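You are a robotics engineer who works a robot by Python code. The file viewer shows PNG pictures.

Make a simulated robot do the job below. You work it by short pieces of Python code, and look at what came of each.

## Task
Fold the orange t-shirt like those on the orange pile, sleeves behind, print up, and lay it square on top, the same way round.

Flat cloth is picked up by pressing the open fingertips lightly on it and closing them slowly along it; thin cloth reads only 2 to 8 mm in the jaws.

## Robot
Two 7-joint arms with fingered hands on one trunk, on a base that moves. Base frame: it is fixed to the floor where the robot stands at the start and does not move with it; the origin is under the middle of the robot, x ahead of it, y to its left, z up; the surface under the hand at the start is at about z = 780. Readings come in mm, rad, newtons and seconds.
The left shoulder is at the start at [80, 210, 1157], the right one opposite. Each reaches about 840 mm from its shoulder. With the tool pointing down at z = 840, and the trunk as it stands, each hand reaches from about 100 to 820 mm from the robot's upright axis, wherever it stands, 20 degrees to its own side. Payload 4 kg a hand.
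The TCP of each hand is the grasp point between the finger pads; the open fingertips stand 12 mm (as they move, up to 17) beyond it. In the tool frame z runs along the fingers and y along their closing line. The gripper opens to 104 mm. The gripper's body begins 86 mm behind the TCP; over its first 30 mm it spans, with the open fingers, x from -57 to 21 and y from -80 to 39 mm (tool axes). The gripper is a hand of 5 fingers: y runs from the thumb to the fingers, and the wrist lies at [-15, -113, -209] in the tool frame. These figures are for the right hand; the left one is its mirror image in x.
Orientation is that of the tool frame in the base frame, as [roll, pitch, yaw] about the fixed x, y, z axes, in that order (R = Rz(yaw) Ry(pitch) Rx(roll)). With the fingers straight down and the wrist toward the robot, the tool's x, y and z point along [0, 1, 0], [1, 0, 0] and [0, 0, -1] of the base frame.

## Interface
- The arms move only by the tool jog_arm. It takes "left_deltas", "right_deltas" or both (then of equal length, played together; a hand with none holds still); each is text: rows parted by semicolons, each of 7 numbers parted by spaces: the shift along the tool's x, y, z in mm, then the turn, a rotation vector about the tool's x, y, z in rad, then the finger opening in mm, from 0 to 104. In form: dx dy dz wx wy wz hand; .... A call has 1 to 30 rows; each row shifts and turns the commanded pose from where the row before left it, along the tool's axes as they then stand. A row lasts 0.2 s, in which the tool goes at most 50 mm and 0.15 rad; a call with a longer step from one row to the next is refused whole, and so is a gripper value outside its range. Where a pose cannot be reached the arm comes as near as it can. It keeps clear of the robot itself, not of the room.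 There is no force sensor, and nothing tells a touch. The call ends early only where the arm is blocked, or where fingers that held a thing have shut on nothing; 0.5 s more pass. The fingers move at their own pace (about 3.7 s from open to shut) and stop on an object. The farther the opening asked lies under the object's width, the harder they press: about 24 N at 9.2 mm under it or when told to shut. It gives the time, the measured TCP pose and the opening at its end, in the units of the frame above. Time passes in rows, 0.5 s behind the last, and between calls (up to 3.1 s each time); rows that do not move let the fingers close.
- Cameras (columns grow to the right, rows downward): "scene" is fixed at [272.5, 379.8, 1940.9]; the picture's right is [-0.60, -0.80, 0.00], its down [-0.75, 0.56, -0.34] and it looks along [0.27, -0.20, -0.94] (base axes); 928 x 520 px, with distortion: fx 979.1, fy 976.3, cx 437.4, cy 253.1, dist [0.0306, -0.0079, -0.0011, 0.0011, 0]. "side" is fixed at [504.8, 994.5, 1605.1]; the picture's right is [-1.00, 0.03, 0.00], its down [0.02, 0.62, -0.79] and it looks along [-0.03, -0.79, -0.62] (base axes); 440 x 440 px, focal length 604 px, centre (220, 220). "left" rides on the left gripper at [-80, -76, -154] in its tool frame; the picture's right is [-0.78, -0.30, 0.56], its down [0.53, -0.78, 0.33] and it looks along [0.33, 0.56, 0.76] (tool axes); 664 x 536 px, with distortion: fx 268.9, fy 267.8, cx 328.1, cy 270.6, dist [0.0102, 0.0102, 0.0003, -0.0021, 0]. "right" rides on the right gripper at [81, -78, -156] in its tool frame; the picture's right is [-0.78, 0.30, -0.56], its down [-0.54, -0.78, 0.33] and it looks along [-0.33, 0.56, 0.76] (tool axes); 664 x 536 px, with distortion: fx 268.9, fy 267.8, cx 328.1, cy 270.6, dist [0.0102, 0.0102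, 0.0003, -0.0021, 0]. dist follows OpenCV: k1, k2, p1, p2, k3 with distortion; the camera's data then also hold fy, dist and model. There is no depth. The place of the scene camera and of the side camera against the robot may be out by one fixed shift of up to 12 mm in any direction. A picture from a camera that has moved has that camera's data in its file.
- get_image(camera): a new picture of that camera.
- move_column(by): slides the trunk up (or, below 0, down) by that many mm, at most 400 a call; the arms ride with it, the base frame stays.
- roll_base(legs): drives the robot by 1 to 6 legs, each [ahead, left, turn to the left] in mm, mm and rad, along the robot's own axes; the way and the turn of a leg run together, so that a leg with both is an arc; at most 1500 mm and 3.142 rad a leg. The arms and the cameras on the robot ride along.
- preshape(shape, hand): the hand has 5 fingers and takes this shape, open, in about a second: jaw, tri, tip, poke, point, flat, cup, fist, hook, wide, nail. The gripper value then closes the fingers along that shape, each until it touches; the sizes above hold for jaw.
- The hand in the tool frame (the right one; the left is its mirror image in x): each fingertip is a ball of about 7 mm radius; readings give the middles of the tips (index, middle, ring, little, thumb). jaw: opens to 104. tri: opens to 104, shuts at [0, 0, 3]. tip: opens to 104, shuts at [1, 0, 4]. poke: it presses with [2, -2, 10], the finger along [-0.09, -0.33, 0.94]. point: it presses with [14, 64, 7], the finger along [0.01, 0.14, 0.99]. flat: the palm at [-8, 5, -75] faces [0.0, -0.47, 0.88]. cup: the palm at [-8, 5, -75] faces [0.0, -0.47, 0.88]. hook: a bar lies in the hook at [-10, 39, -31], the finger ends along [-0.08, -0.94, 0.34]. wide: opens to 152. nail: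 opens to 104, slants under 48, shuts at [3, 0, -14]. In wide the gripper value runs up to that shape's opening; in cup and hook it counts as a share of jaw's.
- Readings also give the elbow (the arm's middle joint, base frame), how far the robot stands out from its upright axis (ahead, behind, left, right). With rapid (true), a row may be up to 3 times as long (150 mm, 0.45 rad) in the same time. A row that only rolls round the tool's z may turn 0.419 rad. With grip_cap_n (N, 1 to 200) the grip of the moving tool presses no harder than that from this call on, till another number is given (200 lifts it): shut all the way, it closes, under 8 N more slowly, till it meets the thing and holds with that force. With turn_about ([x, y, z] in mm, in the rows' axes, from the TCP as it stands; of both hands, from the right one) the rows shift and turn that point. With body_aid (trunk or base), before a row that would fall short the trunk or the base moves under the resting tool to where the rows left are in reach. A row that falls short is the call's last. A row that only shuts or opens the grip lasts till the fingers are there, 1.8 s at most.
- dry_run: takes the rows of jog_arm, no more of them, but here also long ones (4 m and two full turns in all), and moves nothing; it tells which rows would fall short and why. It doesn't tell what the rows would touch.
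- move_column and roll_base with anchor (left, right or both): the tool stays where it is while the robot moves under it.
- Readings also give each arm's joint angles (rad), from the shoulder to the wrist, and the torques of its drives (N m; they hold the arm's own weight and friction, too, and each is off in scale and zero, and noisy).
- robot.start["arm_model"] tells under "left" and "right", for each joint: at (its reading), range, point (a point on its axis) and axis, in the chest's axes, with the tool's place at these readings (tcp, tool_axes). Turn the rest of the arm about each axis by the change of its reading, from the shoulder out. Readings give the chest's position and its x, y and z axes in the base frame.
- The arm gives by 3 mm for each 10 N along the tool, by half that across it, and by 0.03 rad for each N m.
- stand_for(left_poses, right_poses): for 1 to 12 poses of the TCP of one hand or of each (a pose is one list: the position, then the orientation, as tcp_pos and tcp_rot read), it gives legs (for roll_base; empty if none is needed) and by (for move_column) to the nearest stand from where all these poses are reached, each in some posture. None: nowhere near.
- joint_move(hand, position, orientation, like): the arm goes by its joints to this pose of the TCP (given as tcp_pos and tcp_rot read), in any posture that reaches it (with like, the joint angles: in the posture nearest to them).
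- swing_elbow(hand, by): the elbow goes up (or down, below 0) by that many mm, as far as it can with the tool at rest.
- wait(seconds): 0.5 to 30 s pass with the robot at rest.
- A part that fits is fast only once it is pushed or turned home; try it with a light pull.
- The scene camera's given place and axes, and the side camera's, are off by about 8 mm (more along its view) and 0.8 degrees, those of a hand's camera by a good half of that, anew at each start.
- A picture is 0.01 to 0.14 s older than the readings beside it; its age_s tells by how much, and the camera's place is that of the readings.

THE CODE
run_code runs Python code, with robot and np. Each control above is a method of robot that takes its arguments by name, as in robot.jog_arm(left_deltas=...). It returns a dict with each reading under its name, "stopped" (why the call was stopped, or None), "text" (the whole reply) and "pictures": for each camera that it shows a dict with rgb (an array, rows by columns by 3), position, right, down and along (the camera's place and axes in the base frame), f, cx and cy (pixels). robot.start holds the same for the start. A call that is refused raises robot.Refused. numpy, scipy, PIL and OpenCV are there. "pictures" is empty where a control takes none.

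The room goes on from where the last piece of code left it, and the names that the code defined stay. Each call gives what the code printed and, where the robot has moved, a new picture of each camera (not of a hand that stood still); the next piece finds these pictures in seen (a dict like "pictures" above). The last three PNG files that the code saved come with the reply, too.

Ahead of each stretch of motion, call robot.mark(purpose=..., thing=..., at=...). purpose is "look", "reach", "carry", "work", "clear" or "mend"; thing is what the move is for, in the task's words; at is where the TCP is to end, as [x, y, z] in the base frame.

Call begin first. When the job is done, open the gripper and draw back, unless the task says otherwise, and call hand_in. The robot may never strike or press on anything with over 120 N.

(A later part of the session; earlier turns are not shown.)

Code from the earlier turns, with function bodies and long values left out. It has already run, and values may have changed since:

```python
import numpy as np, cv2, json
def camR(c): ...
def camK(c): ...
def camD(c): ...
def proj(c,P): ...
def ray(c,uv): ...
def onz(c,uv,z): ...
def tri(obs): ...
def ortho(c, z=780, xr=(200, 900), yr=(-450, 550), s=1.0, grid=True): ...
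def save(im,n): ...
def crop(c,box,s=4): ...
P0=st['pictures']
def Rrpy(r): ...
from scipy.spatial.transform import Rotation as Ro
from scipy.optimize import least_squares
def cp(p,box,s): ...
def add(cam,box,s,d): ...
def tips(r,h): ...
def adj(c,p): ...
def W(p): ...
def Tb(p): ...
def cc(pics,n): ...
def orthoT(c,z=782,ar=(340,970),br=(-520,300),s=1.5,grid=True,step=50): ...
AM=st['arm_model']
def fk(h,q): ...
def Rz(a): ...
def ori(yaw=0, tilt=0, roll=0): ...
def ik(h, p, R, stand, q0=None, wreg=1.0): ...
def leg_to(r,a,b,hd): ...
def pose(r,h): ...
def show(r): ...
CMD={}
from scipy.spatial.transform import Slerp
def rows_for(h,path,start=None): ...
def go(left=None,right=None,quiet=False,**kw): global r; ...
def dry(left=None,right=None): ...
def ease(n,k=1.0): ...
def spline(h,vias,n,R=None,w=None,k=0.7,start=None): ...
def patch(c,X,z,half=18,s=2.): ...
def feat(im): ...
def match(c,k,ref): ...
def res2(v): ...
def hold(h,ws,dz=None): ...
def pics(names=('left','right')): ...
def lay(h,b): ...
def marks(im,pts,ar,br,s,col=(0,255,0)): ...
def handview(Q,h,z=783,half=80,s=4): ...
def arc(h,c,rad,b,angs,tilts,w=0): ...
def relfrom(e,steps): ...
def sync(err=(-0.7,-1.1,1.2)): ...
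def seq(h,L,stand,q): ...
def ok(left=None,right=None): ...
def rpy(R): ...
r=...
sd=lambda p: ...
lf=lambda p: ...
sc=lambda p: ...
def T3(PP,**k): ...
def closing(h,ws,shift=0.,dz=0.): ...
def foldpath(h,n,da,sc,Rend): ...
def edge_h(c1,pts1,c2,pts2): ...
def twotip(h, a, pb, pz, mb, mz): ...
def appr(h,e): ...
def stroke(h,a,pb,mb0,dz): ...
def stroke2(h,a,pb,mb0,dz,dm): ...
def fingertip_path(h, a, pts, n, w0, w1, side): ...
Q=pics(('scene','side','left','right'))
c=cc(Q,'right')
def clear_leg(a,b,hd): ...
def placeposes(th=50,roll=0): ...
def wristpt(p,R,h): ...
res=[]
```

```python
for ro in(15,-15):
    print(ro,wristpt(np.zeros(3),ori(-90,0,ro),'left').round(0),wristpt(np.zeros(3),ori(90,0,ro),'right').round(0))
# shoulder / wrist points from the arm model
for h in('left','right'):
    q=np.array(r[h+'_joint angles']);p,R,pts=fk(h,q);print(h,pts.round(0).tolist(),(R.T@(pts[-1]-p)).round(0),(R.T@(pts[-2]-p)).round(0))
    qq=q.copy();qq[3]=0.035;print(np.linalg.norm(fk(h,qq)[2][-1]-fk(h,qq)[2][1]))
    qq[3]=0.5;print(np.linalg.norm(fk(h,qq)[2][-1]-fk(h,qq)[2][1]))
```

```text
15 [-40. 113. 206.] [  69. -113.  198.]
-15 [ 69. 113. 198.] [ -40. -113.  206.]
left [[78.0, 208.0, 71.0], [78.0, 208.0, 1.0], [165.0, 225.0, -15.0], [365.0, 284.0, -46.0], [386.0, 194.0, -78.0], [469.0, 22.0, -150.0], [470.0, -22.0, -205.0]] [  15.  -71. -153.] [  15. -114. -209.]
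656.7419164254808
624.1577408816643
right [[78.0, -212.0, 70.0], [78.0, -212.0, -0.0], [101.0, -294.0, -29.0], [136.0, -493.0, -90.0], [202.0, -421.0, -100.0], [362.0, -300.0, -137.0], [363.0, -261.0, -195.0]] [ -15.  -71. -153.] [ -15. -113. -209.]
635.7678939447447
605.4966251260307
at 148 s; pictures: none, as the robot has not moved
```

```python
def placeposes(th=50,rl=15,rr=15):
    out=[]
    for b,z,t in[(-255,1030,10),(-330,950,30),(-410,852,th),(-450,875,th)]:
        out.append(((np.array([783,b+2,z]),ori(-90,-t,rl)),(np.array([673,b-3,z]),ori(90,t,-rr))))
    return out
def w6(p,R,h): return p+R@np.array([15 if h=='left' else -15,-71,-153])
for rl,rr in((0,0),(10,10),(15,10),(15,15),(20,10)):
  res=[];PP=placeposes(50,rl,rr)
  for a in(110,130,150,170):
    for b in range(-400,-160,20):
      for hd in range(-45,6,5):
        cl=clear_leg(a,b,hd)
        if cl<35: continue
        for cz in(1157,):
          sl=np.array([a,b,cz])+Rz(hd)@np.array([80,210,0]);sr=np.array([a,b,cz])+Rz(hd)@np.array([80,-210,0])
          dl=max(np.linalg.norm(wristpt(*P[0],'left')-sl) for P in PP);dr=max(np.linalg.norm(wristpt(*P[1],'right')-sr) for P in PP)
          res.append((round(max(dl,dr)),round(dl),round(dr),a,b,hd,cz,round(cl)))
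  res.sort();print(rl,rr,res[:4])
def chain(stand,PP,q0s):
    for k,h in enumerate(('left','right')):
        q=q0s[k]
        for P in PP:
            q,e,m,pts=ik(h,*P[k],stand,q)
            print(h,P[k][0].round(0),'err %.1f margin %.2f'%(e,m),q.round(2),'elbow',pts[3].round(0))
q0s=[np.array(r['left_joint angles']),np.array(r['right_joint angles'])]
chain((150,-280,-25,1157),placeposes(50,15,12),q0s)
```

```text
0 0 [(634, 634, 631, 110, -380, -20, 1157, 39), (635, 619, 635, 170, -260, -30, 1157, 37), (637, 632, 637, 130, -320, -25, 1157, 42), (641, 641, 629, 150, -280, -25, 1157, 41)]
10 10 [(603, 593, 603, 170, -260, -30, 1157, 37), (603, 603, 598, 110, -380, -20, 1157, 39), (605, 602, 605, 130, -320, -25, 1157, 42), (610, 607, 610, 170, -240, -30, 1157, 47)]
15 10 [(596, 596, 579, 110, -400, -15, 1157, 35), (598, 587, 598, 110, -380, -20, 1157, 39), (599, 599, 597, 150, -280, -25, 1157, 41), (600, 598, 600, 110, -360, -20, 1157, 46)]
15 15 [(587, 587, 582, 110, -380, -20, 1157, 39), (588, 579, 588, 170, -260, -30, 1157, 37), (589, 587, 589, 130, -320, -25, 1157, 42), (595, 594, 595, 170, -240, -30, 1157, 47)]
20 10 [(580, 580, 579, 110, -400, -15, 1157, 35), (591, 591, 581, 110, -380, -15, 1157, 40), (591, 591, 587, 130, -320, -20, 1157, 40), (597, 584, 597, 150, -280, -25, 1157, 41)]
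left [ 783 -253 1030] err 0.0 margin 0.57 [ 0.96  1.59 -1.25  1.32  1.69 -1.39 -0.87] elbow [ 559.   41. 1159.]
left [ 783 -328  950] err 0.0 margin 0.55 [ 0.56  1.55 -1.44  1.14  1.39 -1.46 -0.7 ] elbow [ 604.  -69. 1150.]
left [ 783 -408  852] err 0.0 margin 0.41 [-0.04  1.39 -1.47  0.44  1.11 -1.5  -0.8 ] elbow [ 579. -243. 1103.]
left [ 783 -448  875] err 0.7 margin 0.00 [-0.3   1.46 -1.25  0.03  0.95 -1.47 -0.95] elbow [ 541. -310. 1118.]
right [ 673 -258 1030] err 0.0 margin 0.69 [-0.24  1.47 -1.09  0.88  1.75 -1.24 -1.04] elbow [ 419. -581. 1119.]
right [ 673 -333  950] err 0.0 margin 0.73 [-0.06  1.07 -0.79  0.91  1.78 -1.28 -1.42] elbow [ 363. -613. 1000.]
right [ 673 -413  852] err 0.0 margin 0.19 [-0.13  1.01 -0.31  0.23  1.79 -1.62 -2.05] elbow [ 362. -584.  981.]
right [ 673 -453  875] err 0.0 margin 0.17 [-0.07  1.06 -0.24  0.2   1.7  -1.7  -2.02] elbow [ 365. -599.  994.]
at 148 s; pictures: none, as the robot has not moved
```

```python
def Rh(h,t,roll=15,yaw=0):
    # t>0: tips toward -b
    return ori(-90+yaw,t,roll) if h=='left' else ori(90+yaw,-t,-roll)
def tipoff(h,R,w,which):
    span=np.interp(w,[0,10,17,30,104],[15,17,27,44,119])
    idx=np.array([-6 if h=='left' else 6,span/2,3.6]);th=np.array([0,-span/2,2.6])
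    minus,plus=(idx,th) if h=='left' else (th,idx)
    return R@(minus if which=='minus' else plus)
def attip(h,a,b,z,R,w,which):
    o=tipoff(h,R,w,which);return (np.array([a,b-o[1],z-o[2]]),R,float(w))
RL,RR=Rh('left',30),Rh('right',30)
eL=attip('left',537,66,838,RL,28,'minus');eR=attip('right',427,59,838,RR,28,'minus')
for h,e in(('left',eL),('right',eR)): print(h,e[0].round(1),(e[0]+tipoff(h,e[1],e[2],'minus')).round(1),(e[0]+tipoff(h,e[1],e[2],'plus')).round(1))
def travel(h,vias,e,n,r0=0.15,r1=0.9,wlag=1):
    P=spline(h,vias+[e[0]],n,k=0.6);sl=Slerp([0,1],Ro.from_matrix([CMD[h][1],e[1]]))
    u=np.clip((np.arange(1,n+1)/n-r0)/(r1-r0),0,1);u=u*u*(3-2*u)*0.5+0.5*u
    w0=CMD[h][2];out=[]
    for i,(p,x) in enumerate(zip(P,u)):
        k=max(0,i+1-wlag)*6.0
        w=max(e[2],w0-k) if e[2]<w0 else min(e[2],w0+k)
        out.append((p[0],sl(x).as_matrix(),float(w)))
    return out
L=travel('left',[(536,-54,815),(536,-30,845),(537,35,850)],eL,16,wlag=2)
Rr=travel('right',[(426,-153,822),(426,-110,850),(427,15,852)],eR,16,wlag=2)
for P,h in((L,'left'),(Rr,'right')):
    print([(round((e[0]+tipoff(h,e[1],e[2],'plus'))[1]),round((e[0]+tipoff(h,e[1],e[2],'plus'))[2])) for e in P])
print(ok(L,Rr))
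q,e,m,pts=ik('left',eL[0]+np.array([0,-10,-30]),RL,(74,42,0,1157),np.array(r['left_joint angles']));print(q.round(2),e,m,pts.round(0))
q,e,m,pts=ik('right',eR[0]+np.array([0,-10,-30]),RR,(74,42,0,1157),np.array(r['right_joint angles']));print(q.round(2),e,m,pts.round(0))
```

```text
left [537.   86.4 832. ] [532.1  66.  838. ] [537.7 103.1 819.5]
right [427.   78.2 829.8] [427.7  59.  838. ] [422.1  93.6 815.1]
[(4, 800), (5, 807), (3, 815), (6, 825), (13, 833), (20, 835), (29, 836), (40, 836), (51, 835), (62, 835), (71, 834), (80, 832), (87, 828), (93, 825), (98, 822), (103, 819)]
[(-102, 807), (-100, 817), (-96, 827), (-83, 836), (-68, 840), (-53, 840), (-36, 839), (-18, 838), (0, 838), (18, 838), (34, 838), (48, 836), (62, 831), (75, 824), (86, 819), (94, 815)]
True
[ 1.01  0.59 -1.43  1.47  1.71 -1.01 -1.57] 0.002109169271047259 0.8589928228448958 [[ 152.  250. 1228.]
 [ 152.  250. 1158.]
 [ 179.  293. 1083.]
 [ 224.  401.  908.]
 [ 308.  354.  924.]
 [ 497.  278.  924.]
 [ 512.  214.  898.]]
[ 0.12  1.23 -1.75  1.73  0.99 -1.34 -0.02] 0.002213354902677311 0.663695080166075 [[ 152. -170. 1227.]
 [ 152. -170. 1157.]
 [ 236. -180. 1127.]
 [ 432. -223. 1062.]
 [ 405. -129. 1058.]
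 [ 387.   73. 1035.]
 [ 402.   82.  967.]]
at 150 s; pictures: scene, side
```

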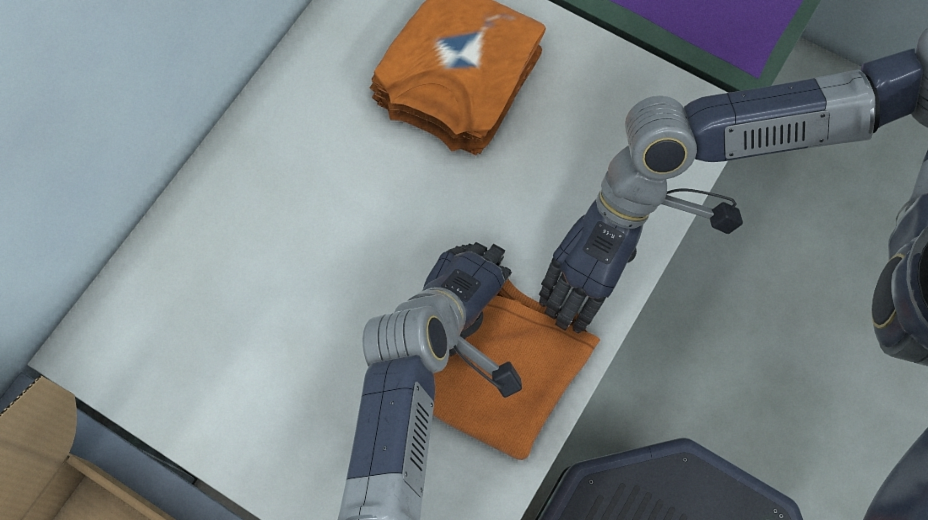

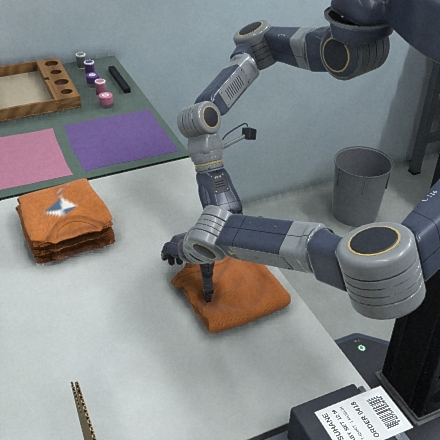

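```python
robot.mark(purpose='reach',thing='folded orange t-shirt (closed end)',at=W(eL[0]).tolist())
if ok(L,Rr): go(L,Rr)
Q=pics(('scene','side','left','right'))
save(orthoT(cc(Q,'scene'),788,(360,620),(-160,120),3.5,step=20),'a.png')
save(orthoT(cc(Q,'right'),788,(360,620),(-160,120),3.5,step=20),'b.png')
save(crop(Q['side'],(150,210,310,350),6),'c.png')
```

```text
t 155.7 stopped None base [74.4 42. ] -0.1 chest z 1156.7
left [536.   84.9 832.4] w 26.6  err [-1.  -1.6  0.4] [ 0.1 -0.3 -0.2] elbow [262. 475. 986.]
   q [1.044, 0.955, -1.745, 1.573, 2.108, -0.728, -1.606] tau [-0.44, 6.52, 5.84, 3.01, 0.95, 0.26, 0.07]
   tips [[-6.7, 20.8, 3.8], [10.0, 20.8, 3.7], [27.4, 21.5, 1.1], [42.8, 23.2, -12.2], [0.4, -21.4, 3.0]] z [838.1 842.  848.5 864.  819.3]
right [427.2  77.4 829.8] w 28.6  err [ 0.2 -0.8 -0. ] [ 0.2  0.3 -0. ] elbow [ 450. -208. 1120.]
   q [0.066, 1.433, -1.796, 1.758, 1.155, -1.276, 0.065] tau [0.78, 9.58, 3.08, 0.73, -0.26, 0.04, 0.14]
   tips [[6.1, 21.5, 4.1], [-10.6, 22.5, 4.3], [-27.0, 21.7, -0.4], [-43.4, 24.1, -12.3], [0.0, -22.0, 3.4]] z [814.3 817.3 825.3 837.7 837.9]
at 156 s; pictures: scene, right, left, side, a.png, b.png, c.png
```

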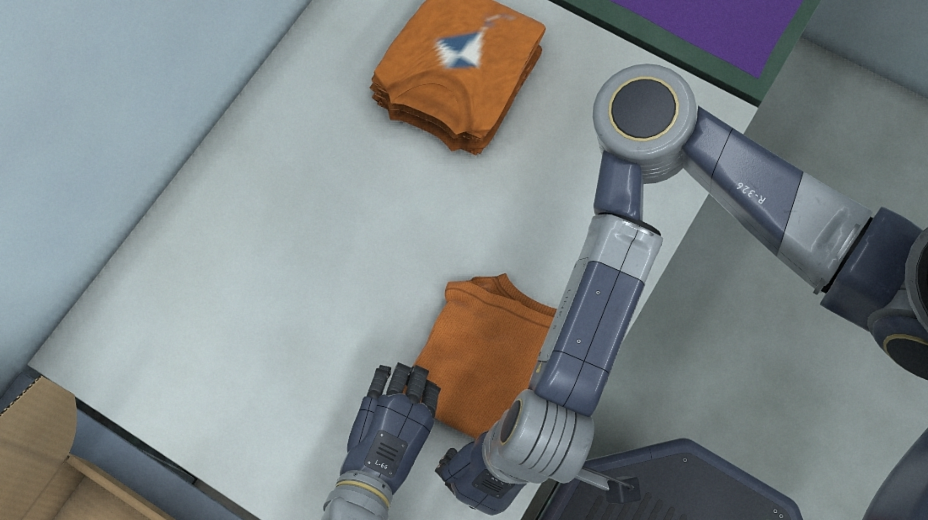

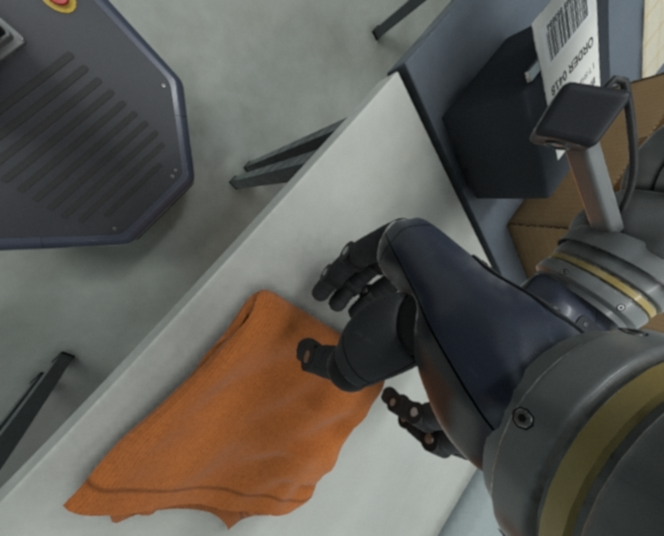

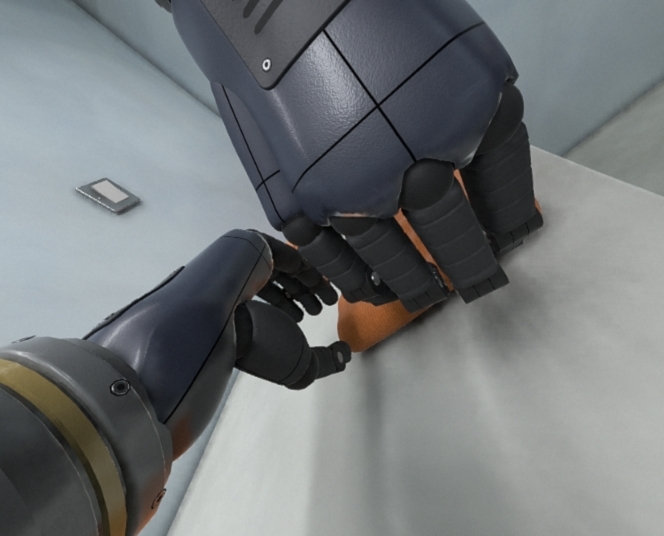

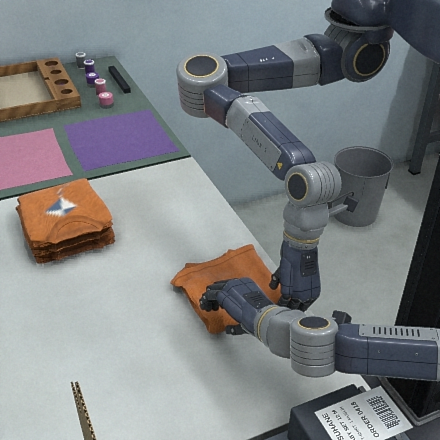

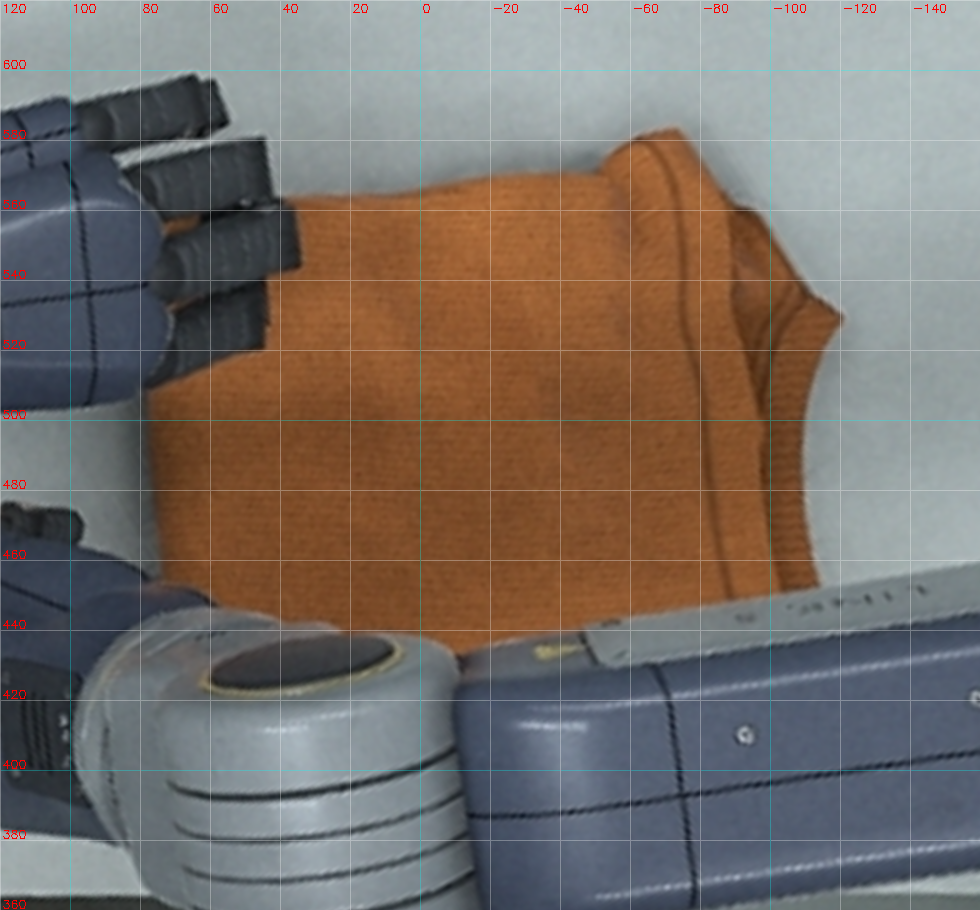

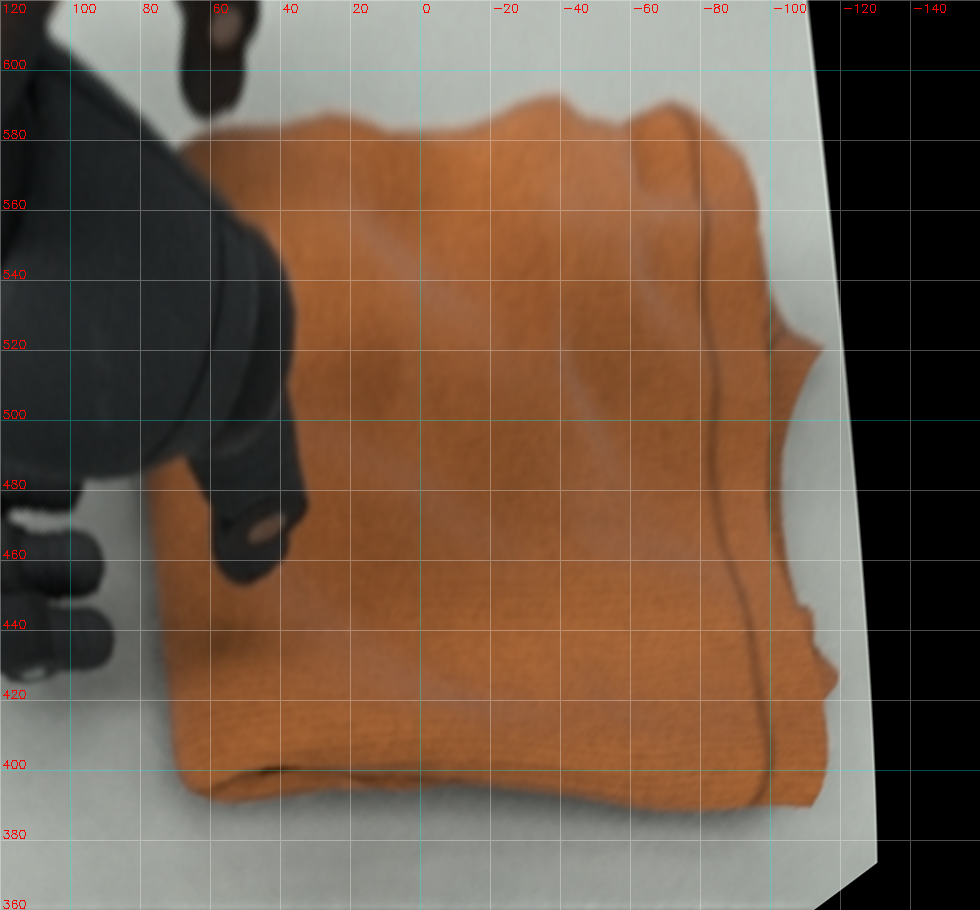

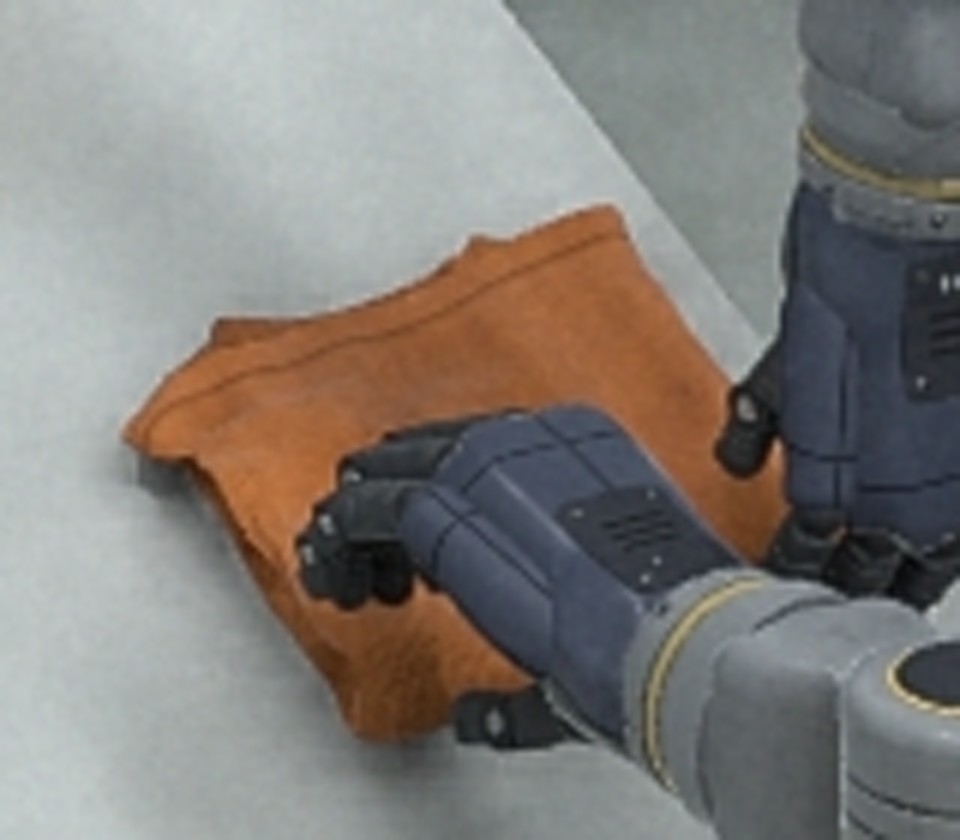

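```python
def two(h,a,minus,plus,roll=15,yaw=0):
    def f(x):
        R=Rh(h,x[0],roll,yaw);d=tipoff(h,R,x[1],'plus')-tipoff(h,R,x[1],'minus')
        return [d[1]-(plus[0]-minus[0]),d[2]-(plus[1]-minus[1])]
    s=least_squares(f,[28,22],bounds=([-70,0.1],[70,104]));t,w=s.x
    e=attip(h,a,minus[0],minus[1],Rh(h,t,roll,yaw),w,'minus')
    return e,t
def seq(h,a,keys,ns):
    out=[]
    for k0,k1,n in zip(keys[:-1],keys[1:],ns):
        for i in range(1,n+1):
            k=np.array(k0)+(np.array(k1)-np.array(k0))*i/n
            out.append(two(h,a,k[:2],k[2:])[0])
    return out
def cur(h):
    p,R,w=CMD[h];m=p+tipoff(h,R,w,'minus');q=p+tipoff(h,R,w,'plus');return [m[1],m[2],q[1],q[2]]
EL,ER=78,71
kL=[cur('left'),[EL-13,814,EL+22,797],[EL-14,805,EL+20,789],[EL-47,803.5,EL-6,788]]
kR=[cur('right'),[ER-13,814,ER+22,796],[ER-14,805.5,ER+20,789],[ER-38,804.5,ER-1,788]]
L=seq('left',537,kL,[3,2,7]);Rr=seq('right',427,kR,[3,2,7])
print([round(e[2],1) for e in L],[round(e[2],1) for e in Rr],two('left',537,kL[-1][:2],kL[-1][2:])[1],two('right',427,kR[-1][:2],kR[-1][2:])[1])
robot.mark(purpose='reach',thing='folded orange t-shirt (closed end)',at=W(L[-1][0]).tolist())
if ok(L,Rr): go(L,Rr)
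Q=pics(('scene','side','left','right'))
save(orthoT(cc(Q,'scene'),788,(360,620),(-160,120),3.5,step=20),'a.png')
save(orthoT(cc(Q,'right'),788,(360,620),(-160,120),3.5,step=20),'b.png')
save(np.hstack([crop(Q['left'],(260,220,460,420),3),crop(Q['right'],(230,220,430,420),3)]),'c.png')
```

```text
[27.3, 26.7, 26.0, 25.5, 25.0, 25.7, 26.4, 27.1, 27.7, 28.4, 29.1, 29.8] [27.4, 26.9, 26.4, 25.8, 25.2, 25.5, 25.8, 26.1, 26.4, 26.7, 27.0, 27.3] 24.00339420093576 20.469644959177376
t 158.5 stopped None base [74.4 42.1] -0.1 chest z 1157.3
left [536.   51.6 802. ] w 30.5  err [-1.  -1.4  2.8] [-0.  -0.2  0.1] elbow [299. 461. 997.]
   q [0.895, 0.993, -1.813, 1.552, 1.986, -0.569, -1.466] tau [-0.69, 6.0, 3.21, 2.58, 0.39, 0.14, 0.06]
   tips [[-6.7, 20.8, 3.8], [10.4, 22.1, 4.2], [27.4, 21.5, 1.1], [43.1, 23.9, -12.2], [0.8, -23.4, 3.0]] z [805.5 809.8 816.3 832.8 790. ]
right [426.8  51.4 800.6] w 27.4  err [-0.2 -1.4  0.8] [-0.   0.2  0. ] elbow [ 430. -274. 1098.]
   q [0.298, 1.351, -1.901, 1.883, 0.984, -1.063, 0.058] tau [0.78, 9.34, 2.62, 1.54, -0.11, 0.07, 0.12]
   tips [[6.6, 19.6, 3.9], [-10.6, 21.2, 4.0], [-27.4, 20.2, 0.4], [-43.5, 23.2, -12.0], [-0.5, -20.9, 2.9]] z [788.6 792.1 799.7 813.8 805.4]
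at 158 s; pictures: scene, right, left, side, a.png, b.png, c.png
```

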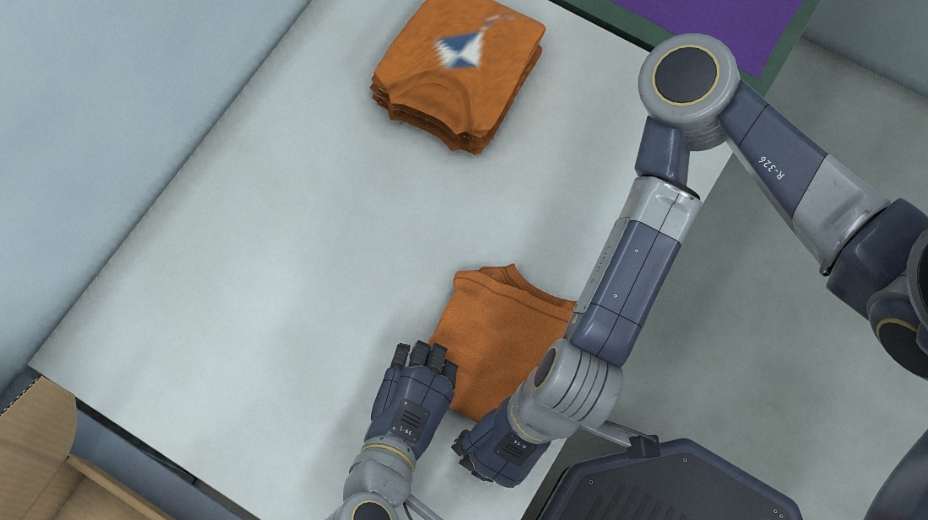

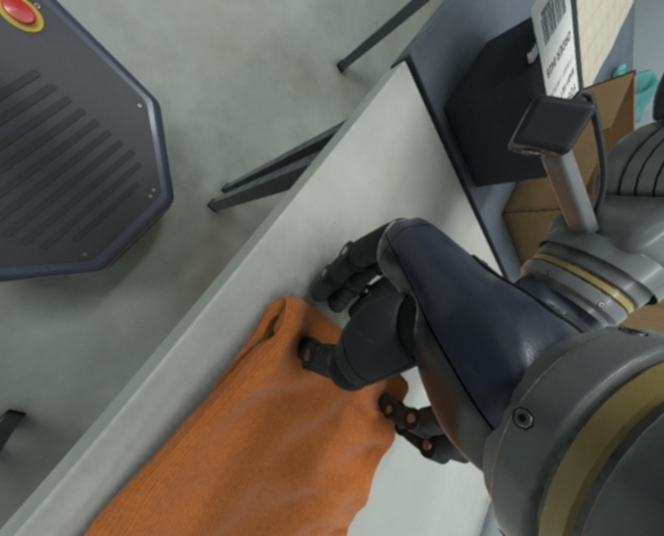

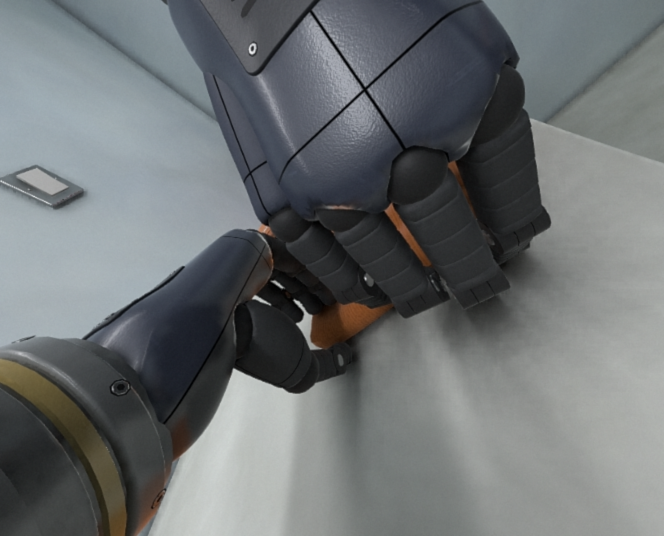

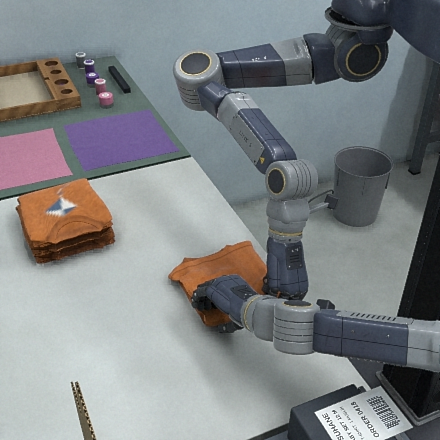

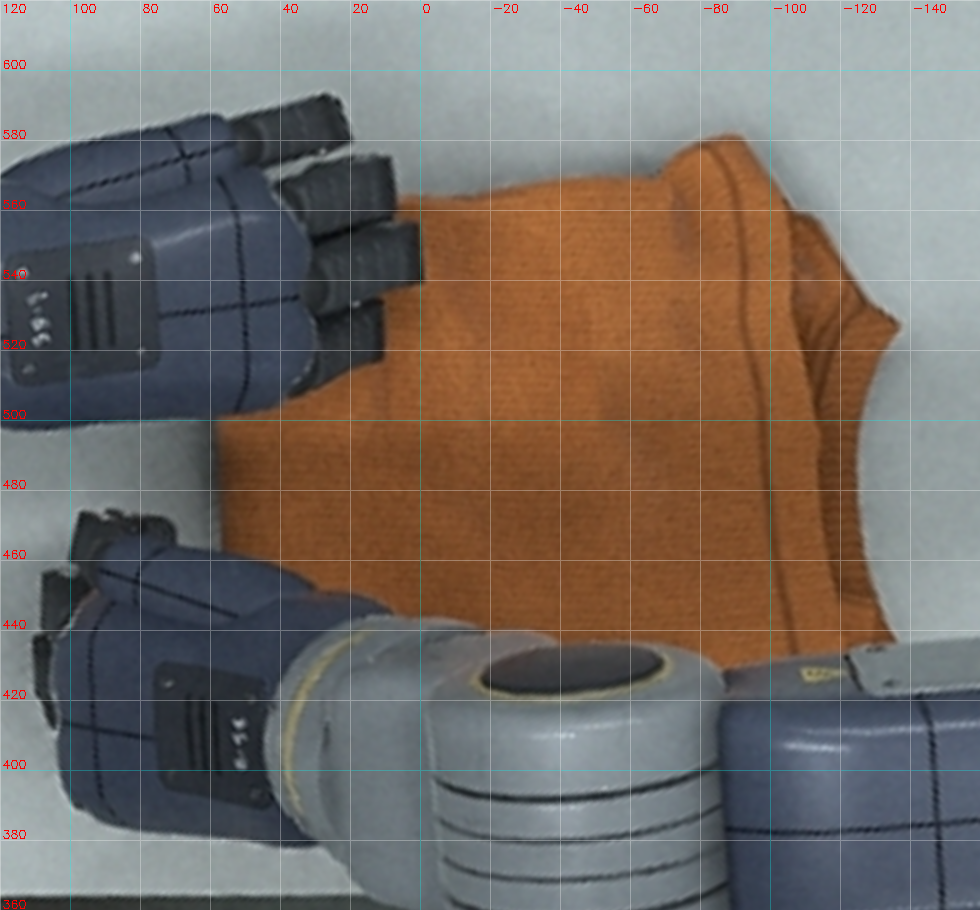

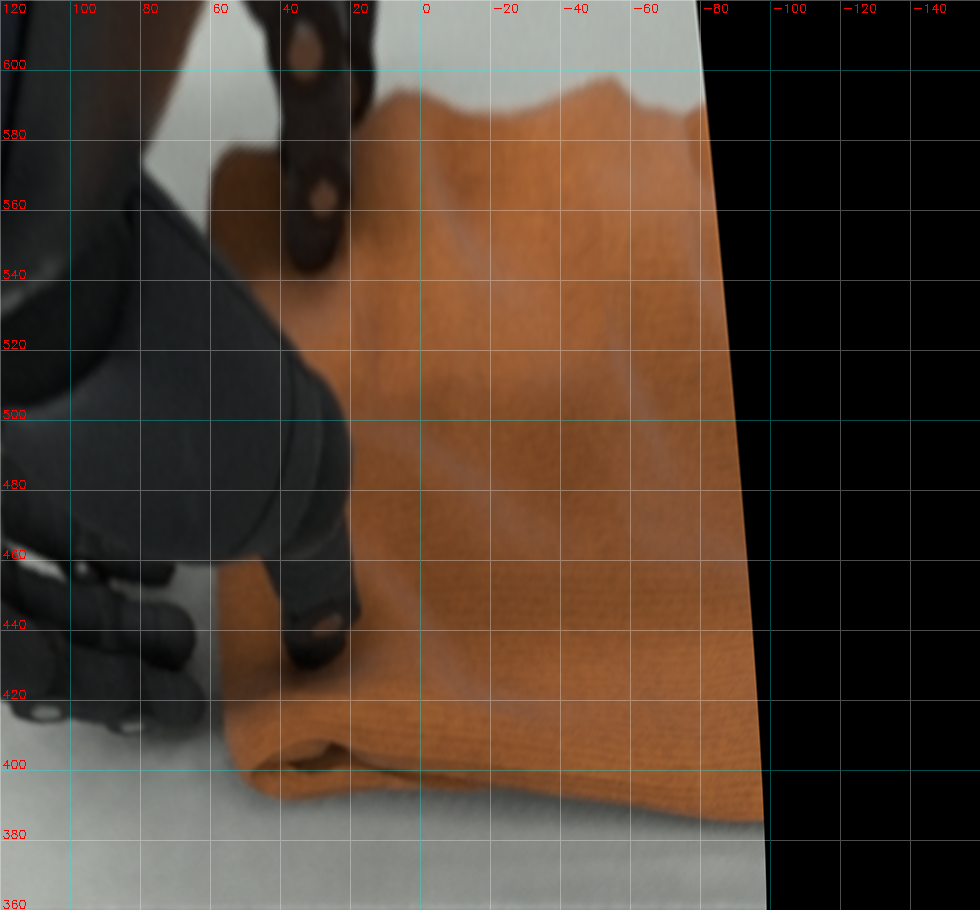

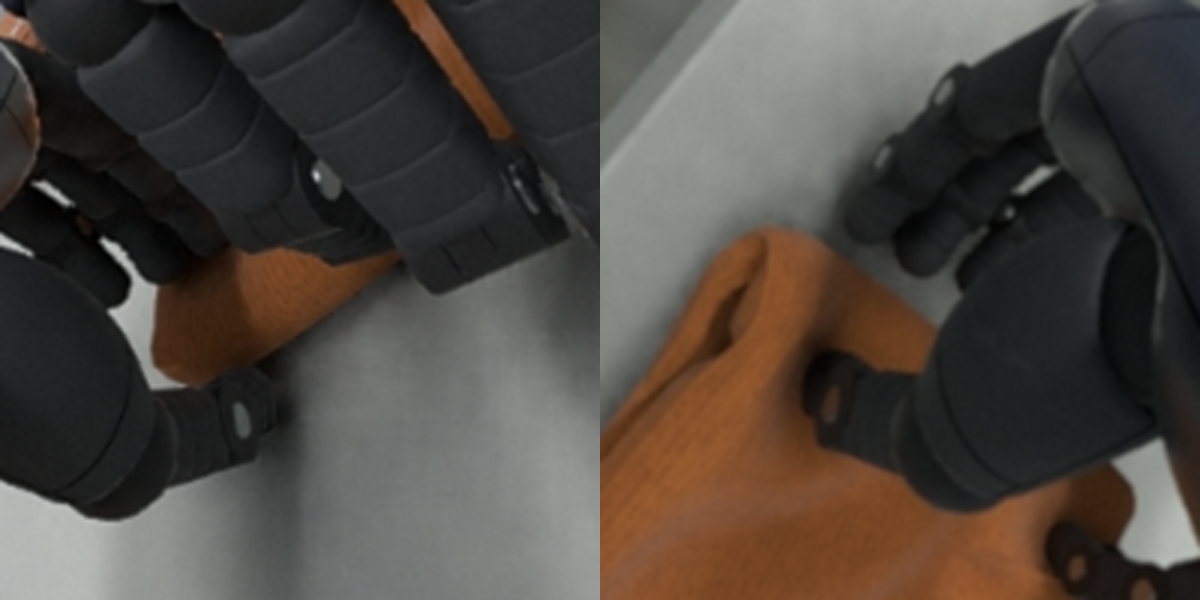

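```python
kL=[cur('left'),[33,801.5,67,786],[35,797,60,786.5],[36.5,797,53,788.5]]
kR=[cur('right'),[33,803,64.5,787],[33.5,798,58,787.5],[34.5,798,51,789.5]]
L=seq('left',537,kL,[2,2,2]);Rr=seq('right',427,kR,[2,2,2])
print([round(e[2],1) for e in L],[round(e[2],1) for e in Rr])
print([round(two('left',537,k[:2],k[2:])[1],1) for k in kL],[round(two('right',427,k[:2],k[2:])[1],1) for k in kR])
fin=[(0,0,0.5,4),(0,0,1,0),(0,0,1.5,0),(0,0,2,0),(0,0,2,0)]
L+=relfrom(L[-1],fin);Rr+=relfrom(Rr[-1],fin)
if ok(L,Rr): go(L,Rr,grip_cap_n=12)
Q=pics(('scene','side','left','right'))
save(orthoT(cc(Q,'scene'),788,(360,620),(-160,120),3.5,step=20),'a.png')
save(np.hstack([crop(Q['left'],(260,240,420,400),4),crop(Q['right'],(250,250,410,410),4)]),'c.png')
```

```text
[27.3, 24.9, 20.9, 17.0, 14.0, 11.0] [25.3, 23.3, 20.0, 16.7, 13.8, 11.0]
[np.float64(24.0), np.float64(28.4), np.float64(28.1), np.float64(35.1)] [np.float64(20.5), np.float64(22.8), np.float64(17.8), np.float64(19.5)]
t 161.5 stopped None base [74.4 42. ] -0.1 chest z 1157.5
left [535.5  44.2 798.3] w 8.6  err [-1.5 -2.7  0.5] [-0.2 -0.4  0.1] elbow [257. 437. 945.]
   q [0.976, 0.771, -1.716, 1.445, 2.136, -0.723, -1.77] tau [-0.17, 5.26, 4.86, 3.64, 0.9, 0.02, 0.02]
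   tips [[-5.2, 12.2, 4.0], [11.3, 10.5, 4.2], [27.5, 5.9, 1.0], [42.9, 7.6, -11.6], [-0.7, -7.4, 1.0]] z [801.1 803.5 806.9 821.2 793.1]
right [427.4  42.  799.8] w 8.9  err [ 0.4 -2.   0.5] [ 0.3  0.1 -0. ] elbow [ 423. -289. 1097.]
   q [0.356, 1.344, -1.915, 1.911, 0.965, -1.035, 0.04] tau [0.58, 8.4, 2.96, 1.77, -0.21, 0.13, 0.21]
   tips [[5.6, 11.8, 3.9], [-11.2, 10.0, 4.1], [-28.1, 6.6, -0.2], [-43.4, 9.0, -12.0], [1.6, -5.7, 1.6]] z [791.  795.5 804.6 818.3 799.8]
at 162 s; pictures: scene, right, left, side, a.png, c.png
```

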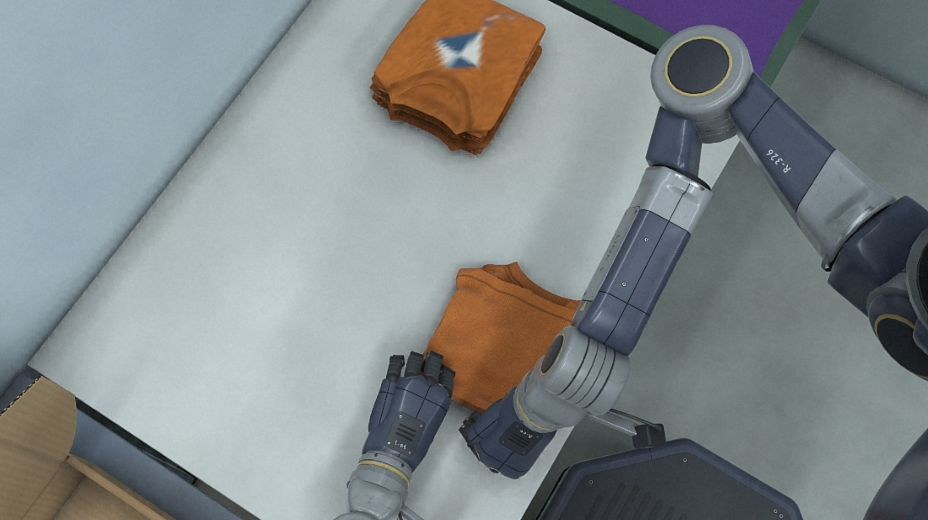

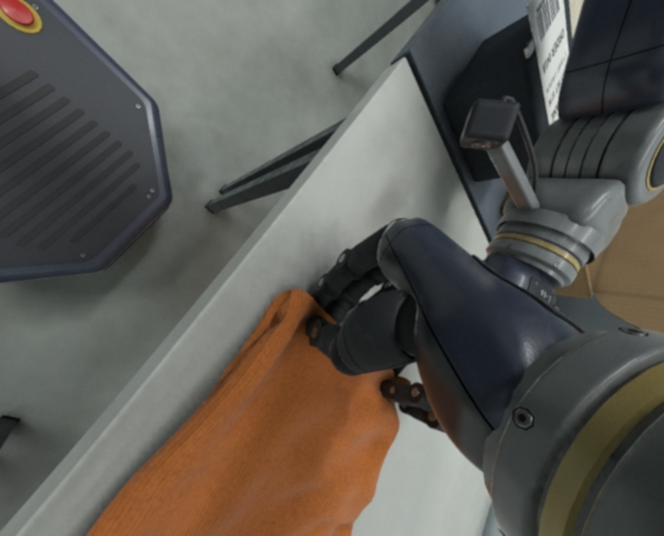

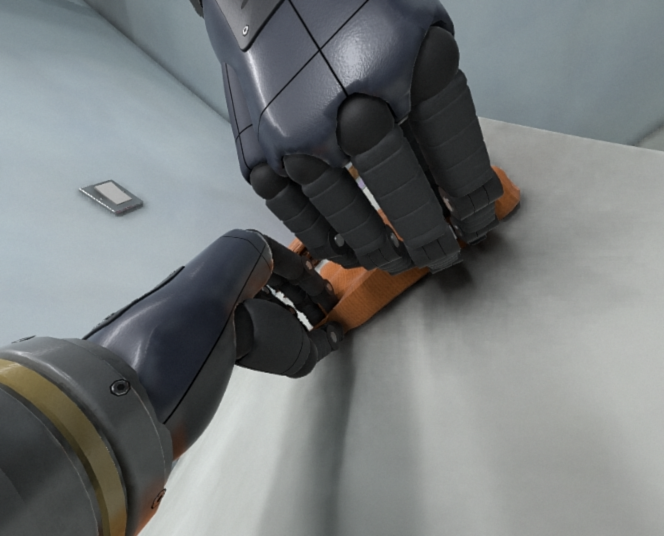

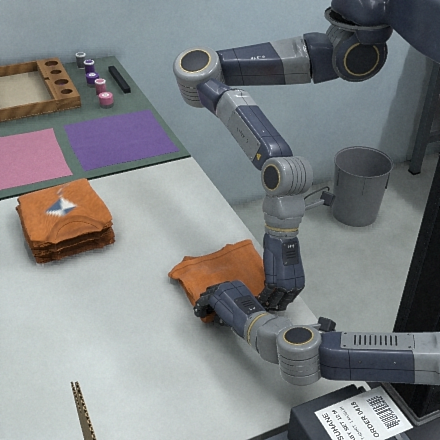

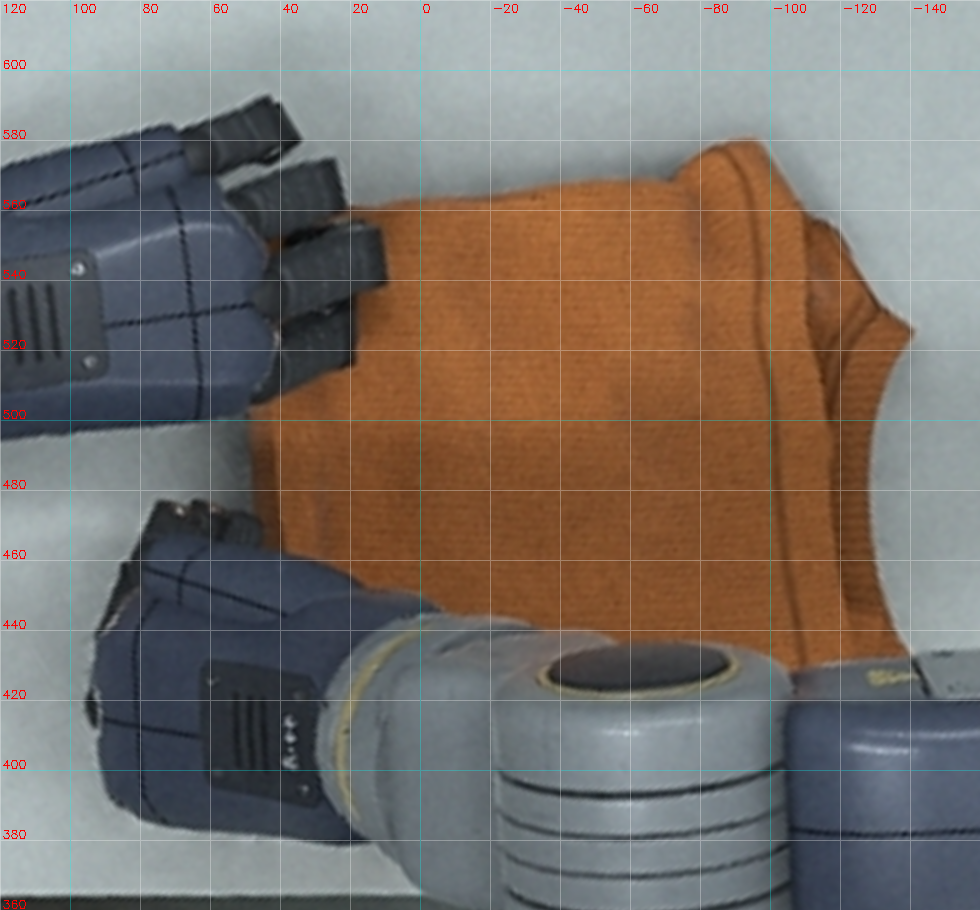

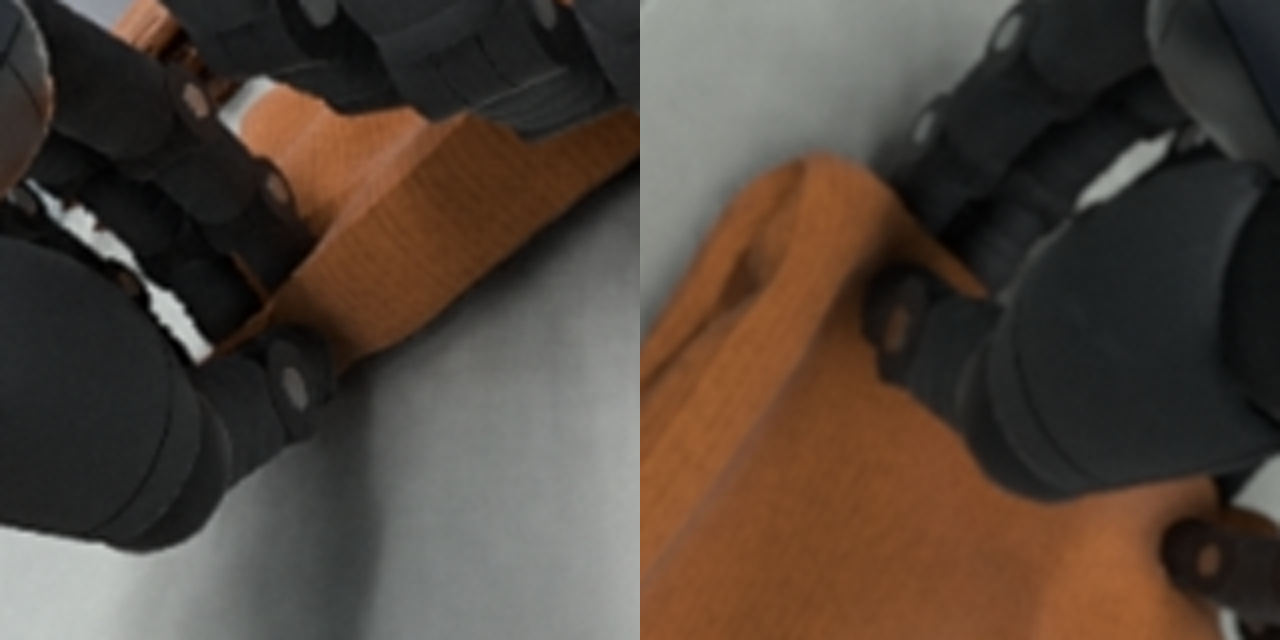

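```python
robot.mark(purpose='carry',thing='folded orange t-shirt',at=W((537,-60,1045)).tolist())
eL=(np.array([537,32,862.]),Rh('left',26),0.);eR=(np.array([427,29,862.]),Rh('right',22),0.)
L=spline('left',[(537,44,825),eL[0]],6,R=eL[1],k=0.5);Rr=spline('right',[(427,41,826),eR[0]],6,R=eR[1],k=0.5)
if ok(L,Rr): go(L,Rr)
Q=pics(('scene','side','left','right'))
save(np.hstack([crop(Q['left'],(240,220,460,440),3),crop(Q['right'],(200,240,420,460),3)]),'c.png')
```

```text
t 163.3 stopped None base [74.4 42. ] -0.1 chest z 1156.1
left [535.3  29.5 862.7] w 8.6  err [-1.7 -2.5  0.7] [-0.3 -0.4 -0.2] elbow [ 322.  467. 1031.]
   q [0.843, 1.126, -1.772, 1.665, 2.0, -0.511, -1.293] tau [0.29, 6.53, 6.9, 2.19, 0.65, 0.55, -0.02]
   tips [[-6.8, 11.1, 4.2], [11.3, 10.5, 4.2], [27.5, 5.9, 1.0], [43.2, 7.1, -12.1], [-0.1, -6.9, 1.0]] z [862.4 866.4 871.  886.7 858.8]
right [427.5  27.  862.4] w 8.6  err [ 0.5 -2.   0.4] [0.2 0.2 0. ] elbow [ 425. -297. 1138.]
   q [0.377, 1.497, -1.768, 1.997, 1.176, -1.166, 0.005] tau [0.24, 8.49, 2.98, 0.4, -0.25, 0.15, 0.21]
   tips [[5.6, 11.8, 3.9], [-11.2, 10.0, 4.1], [-28.1, 6.6, -0.2], [-43.4, 9.0, -12.0], [1.6, -5.7, 1.6]] z [853.2 857.7 866.8 880.1 862.7]
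at 163 s; pictures: scene, right, left, side, c.png
```

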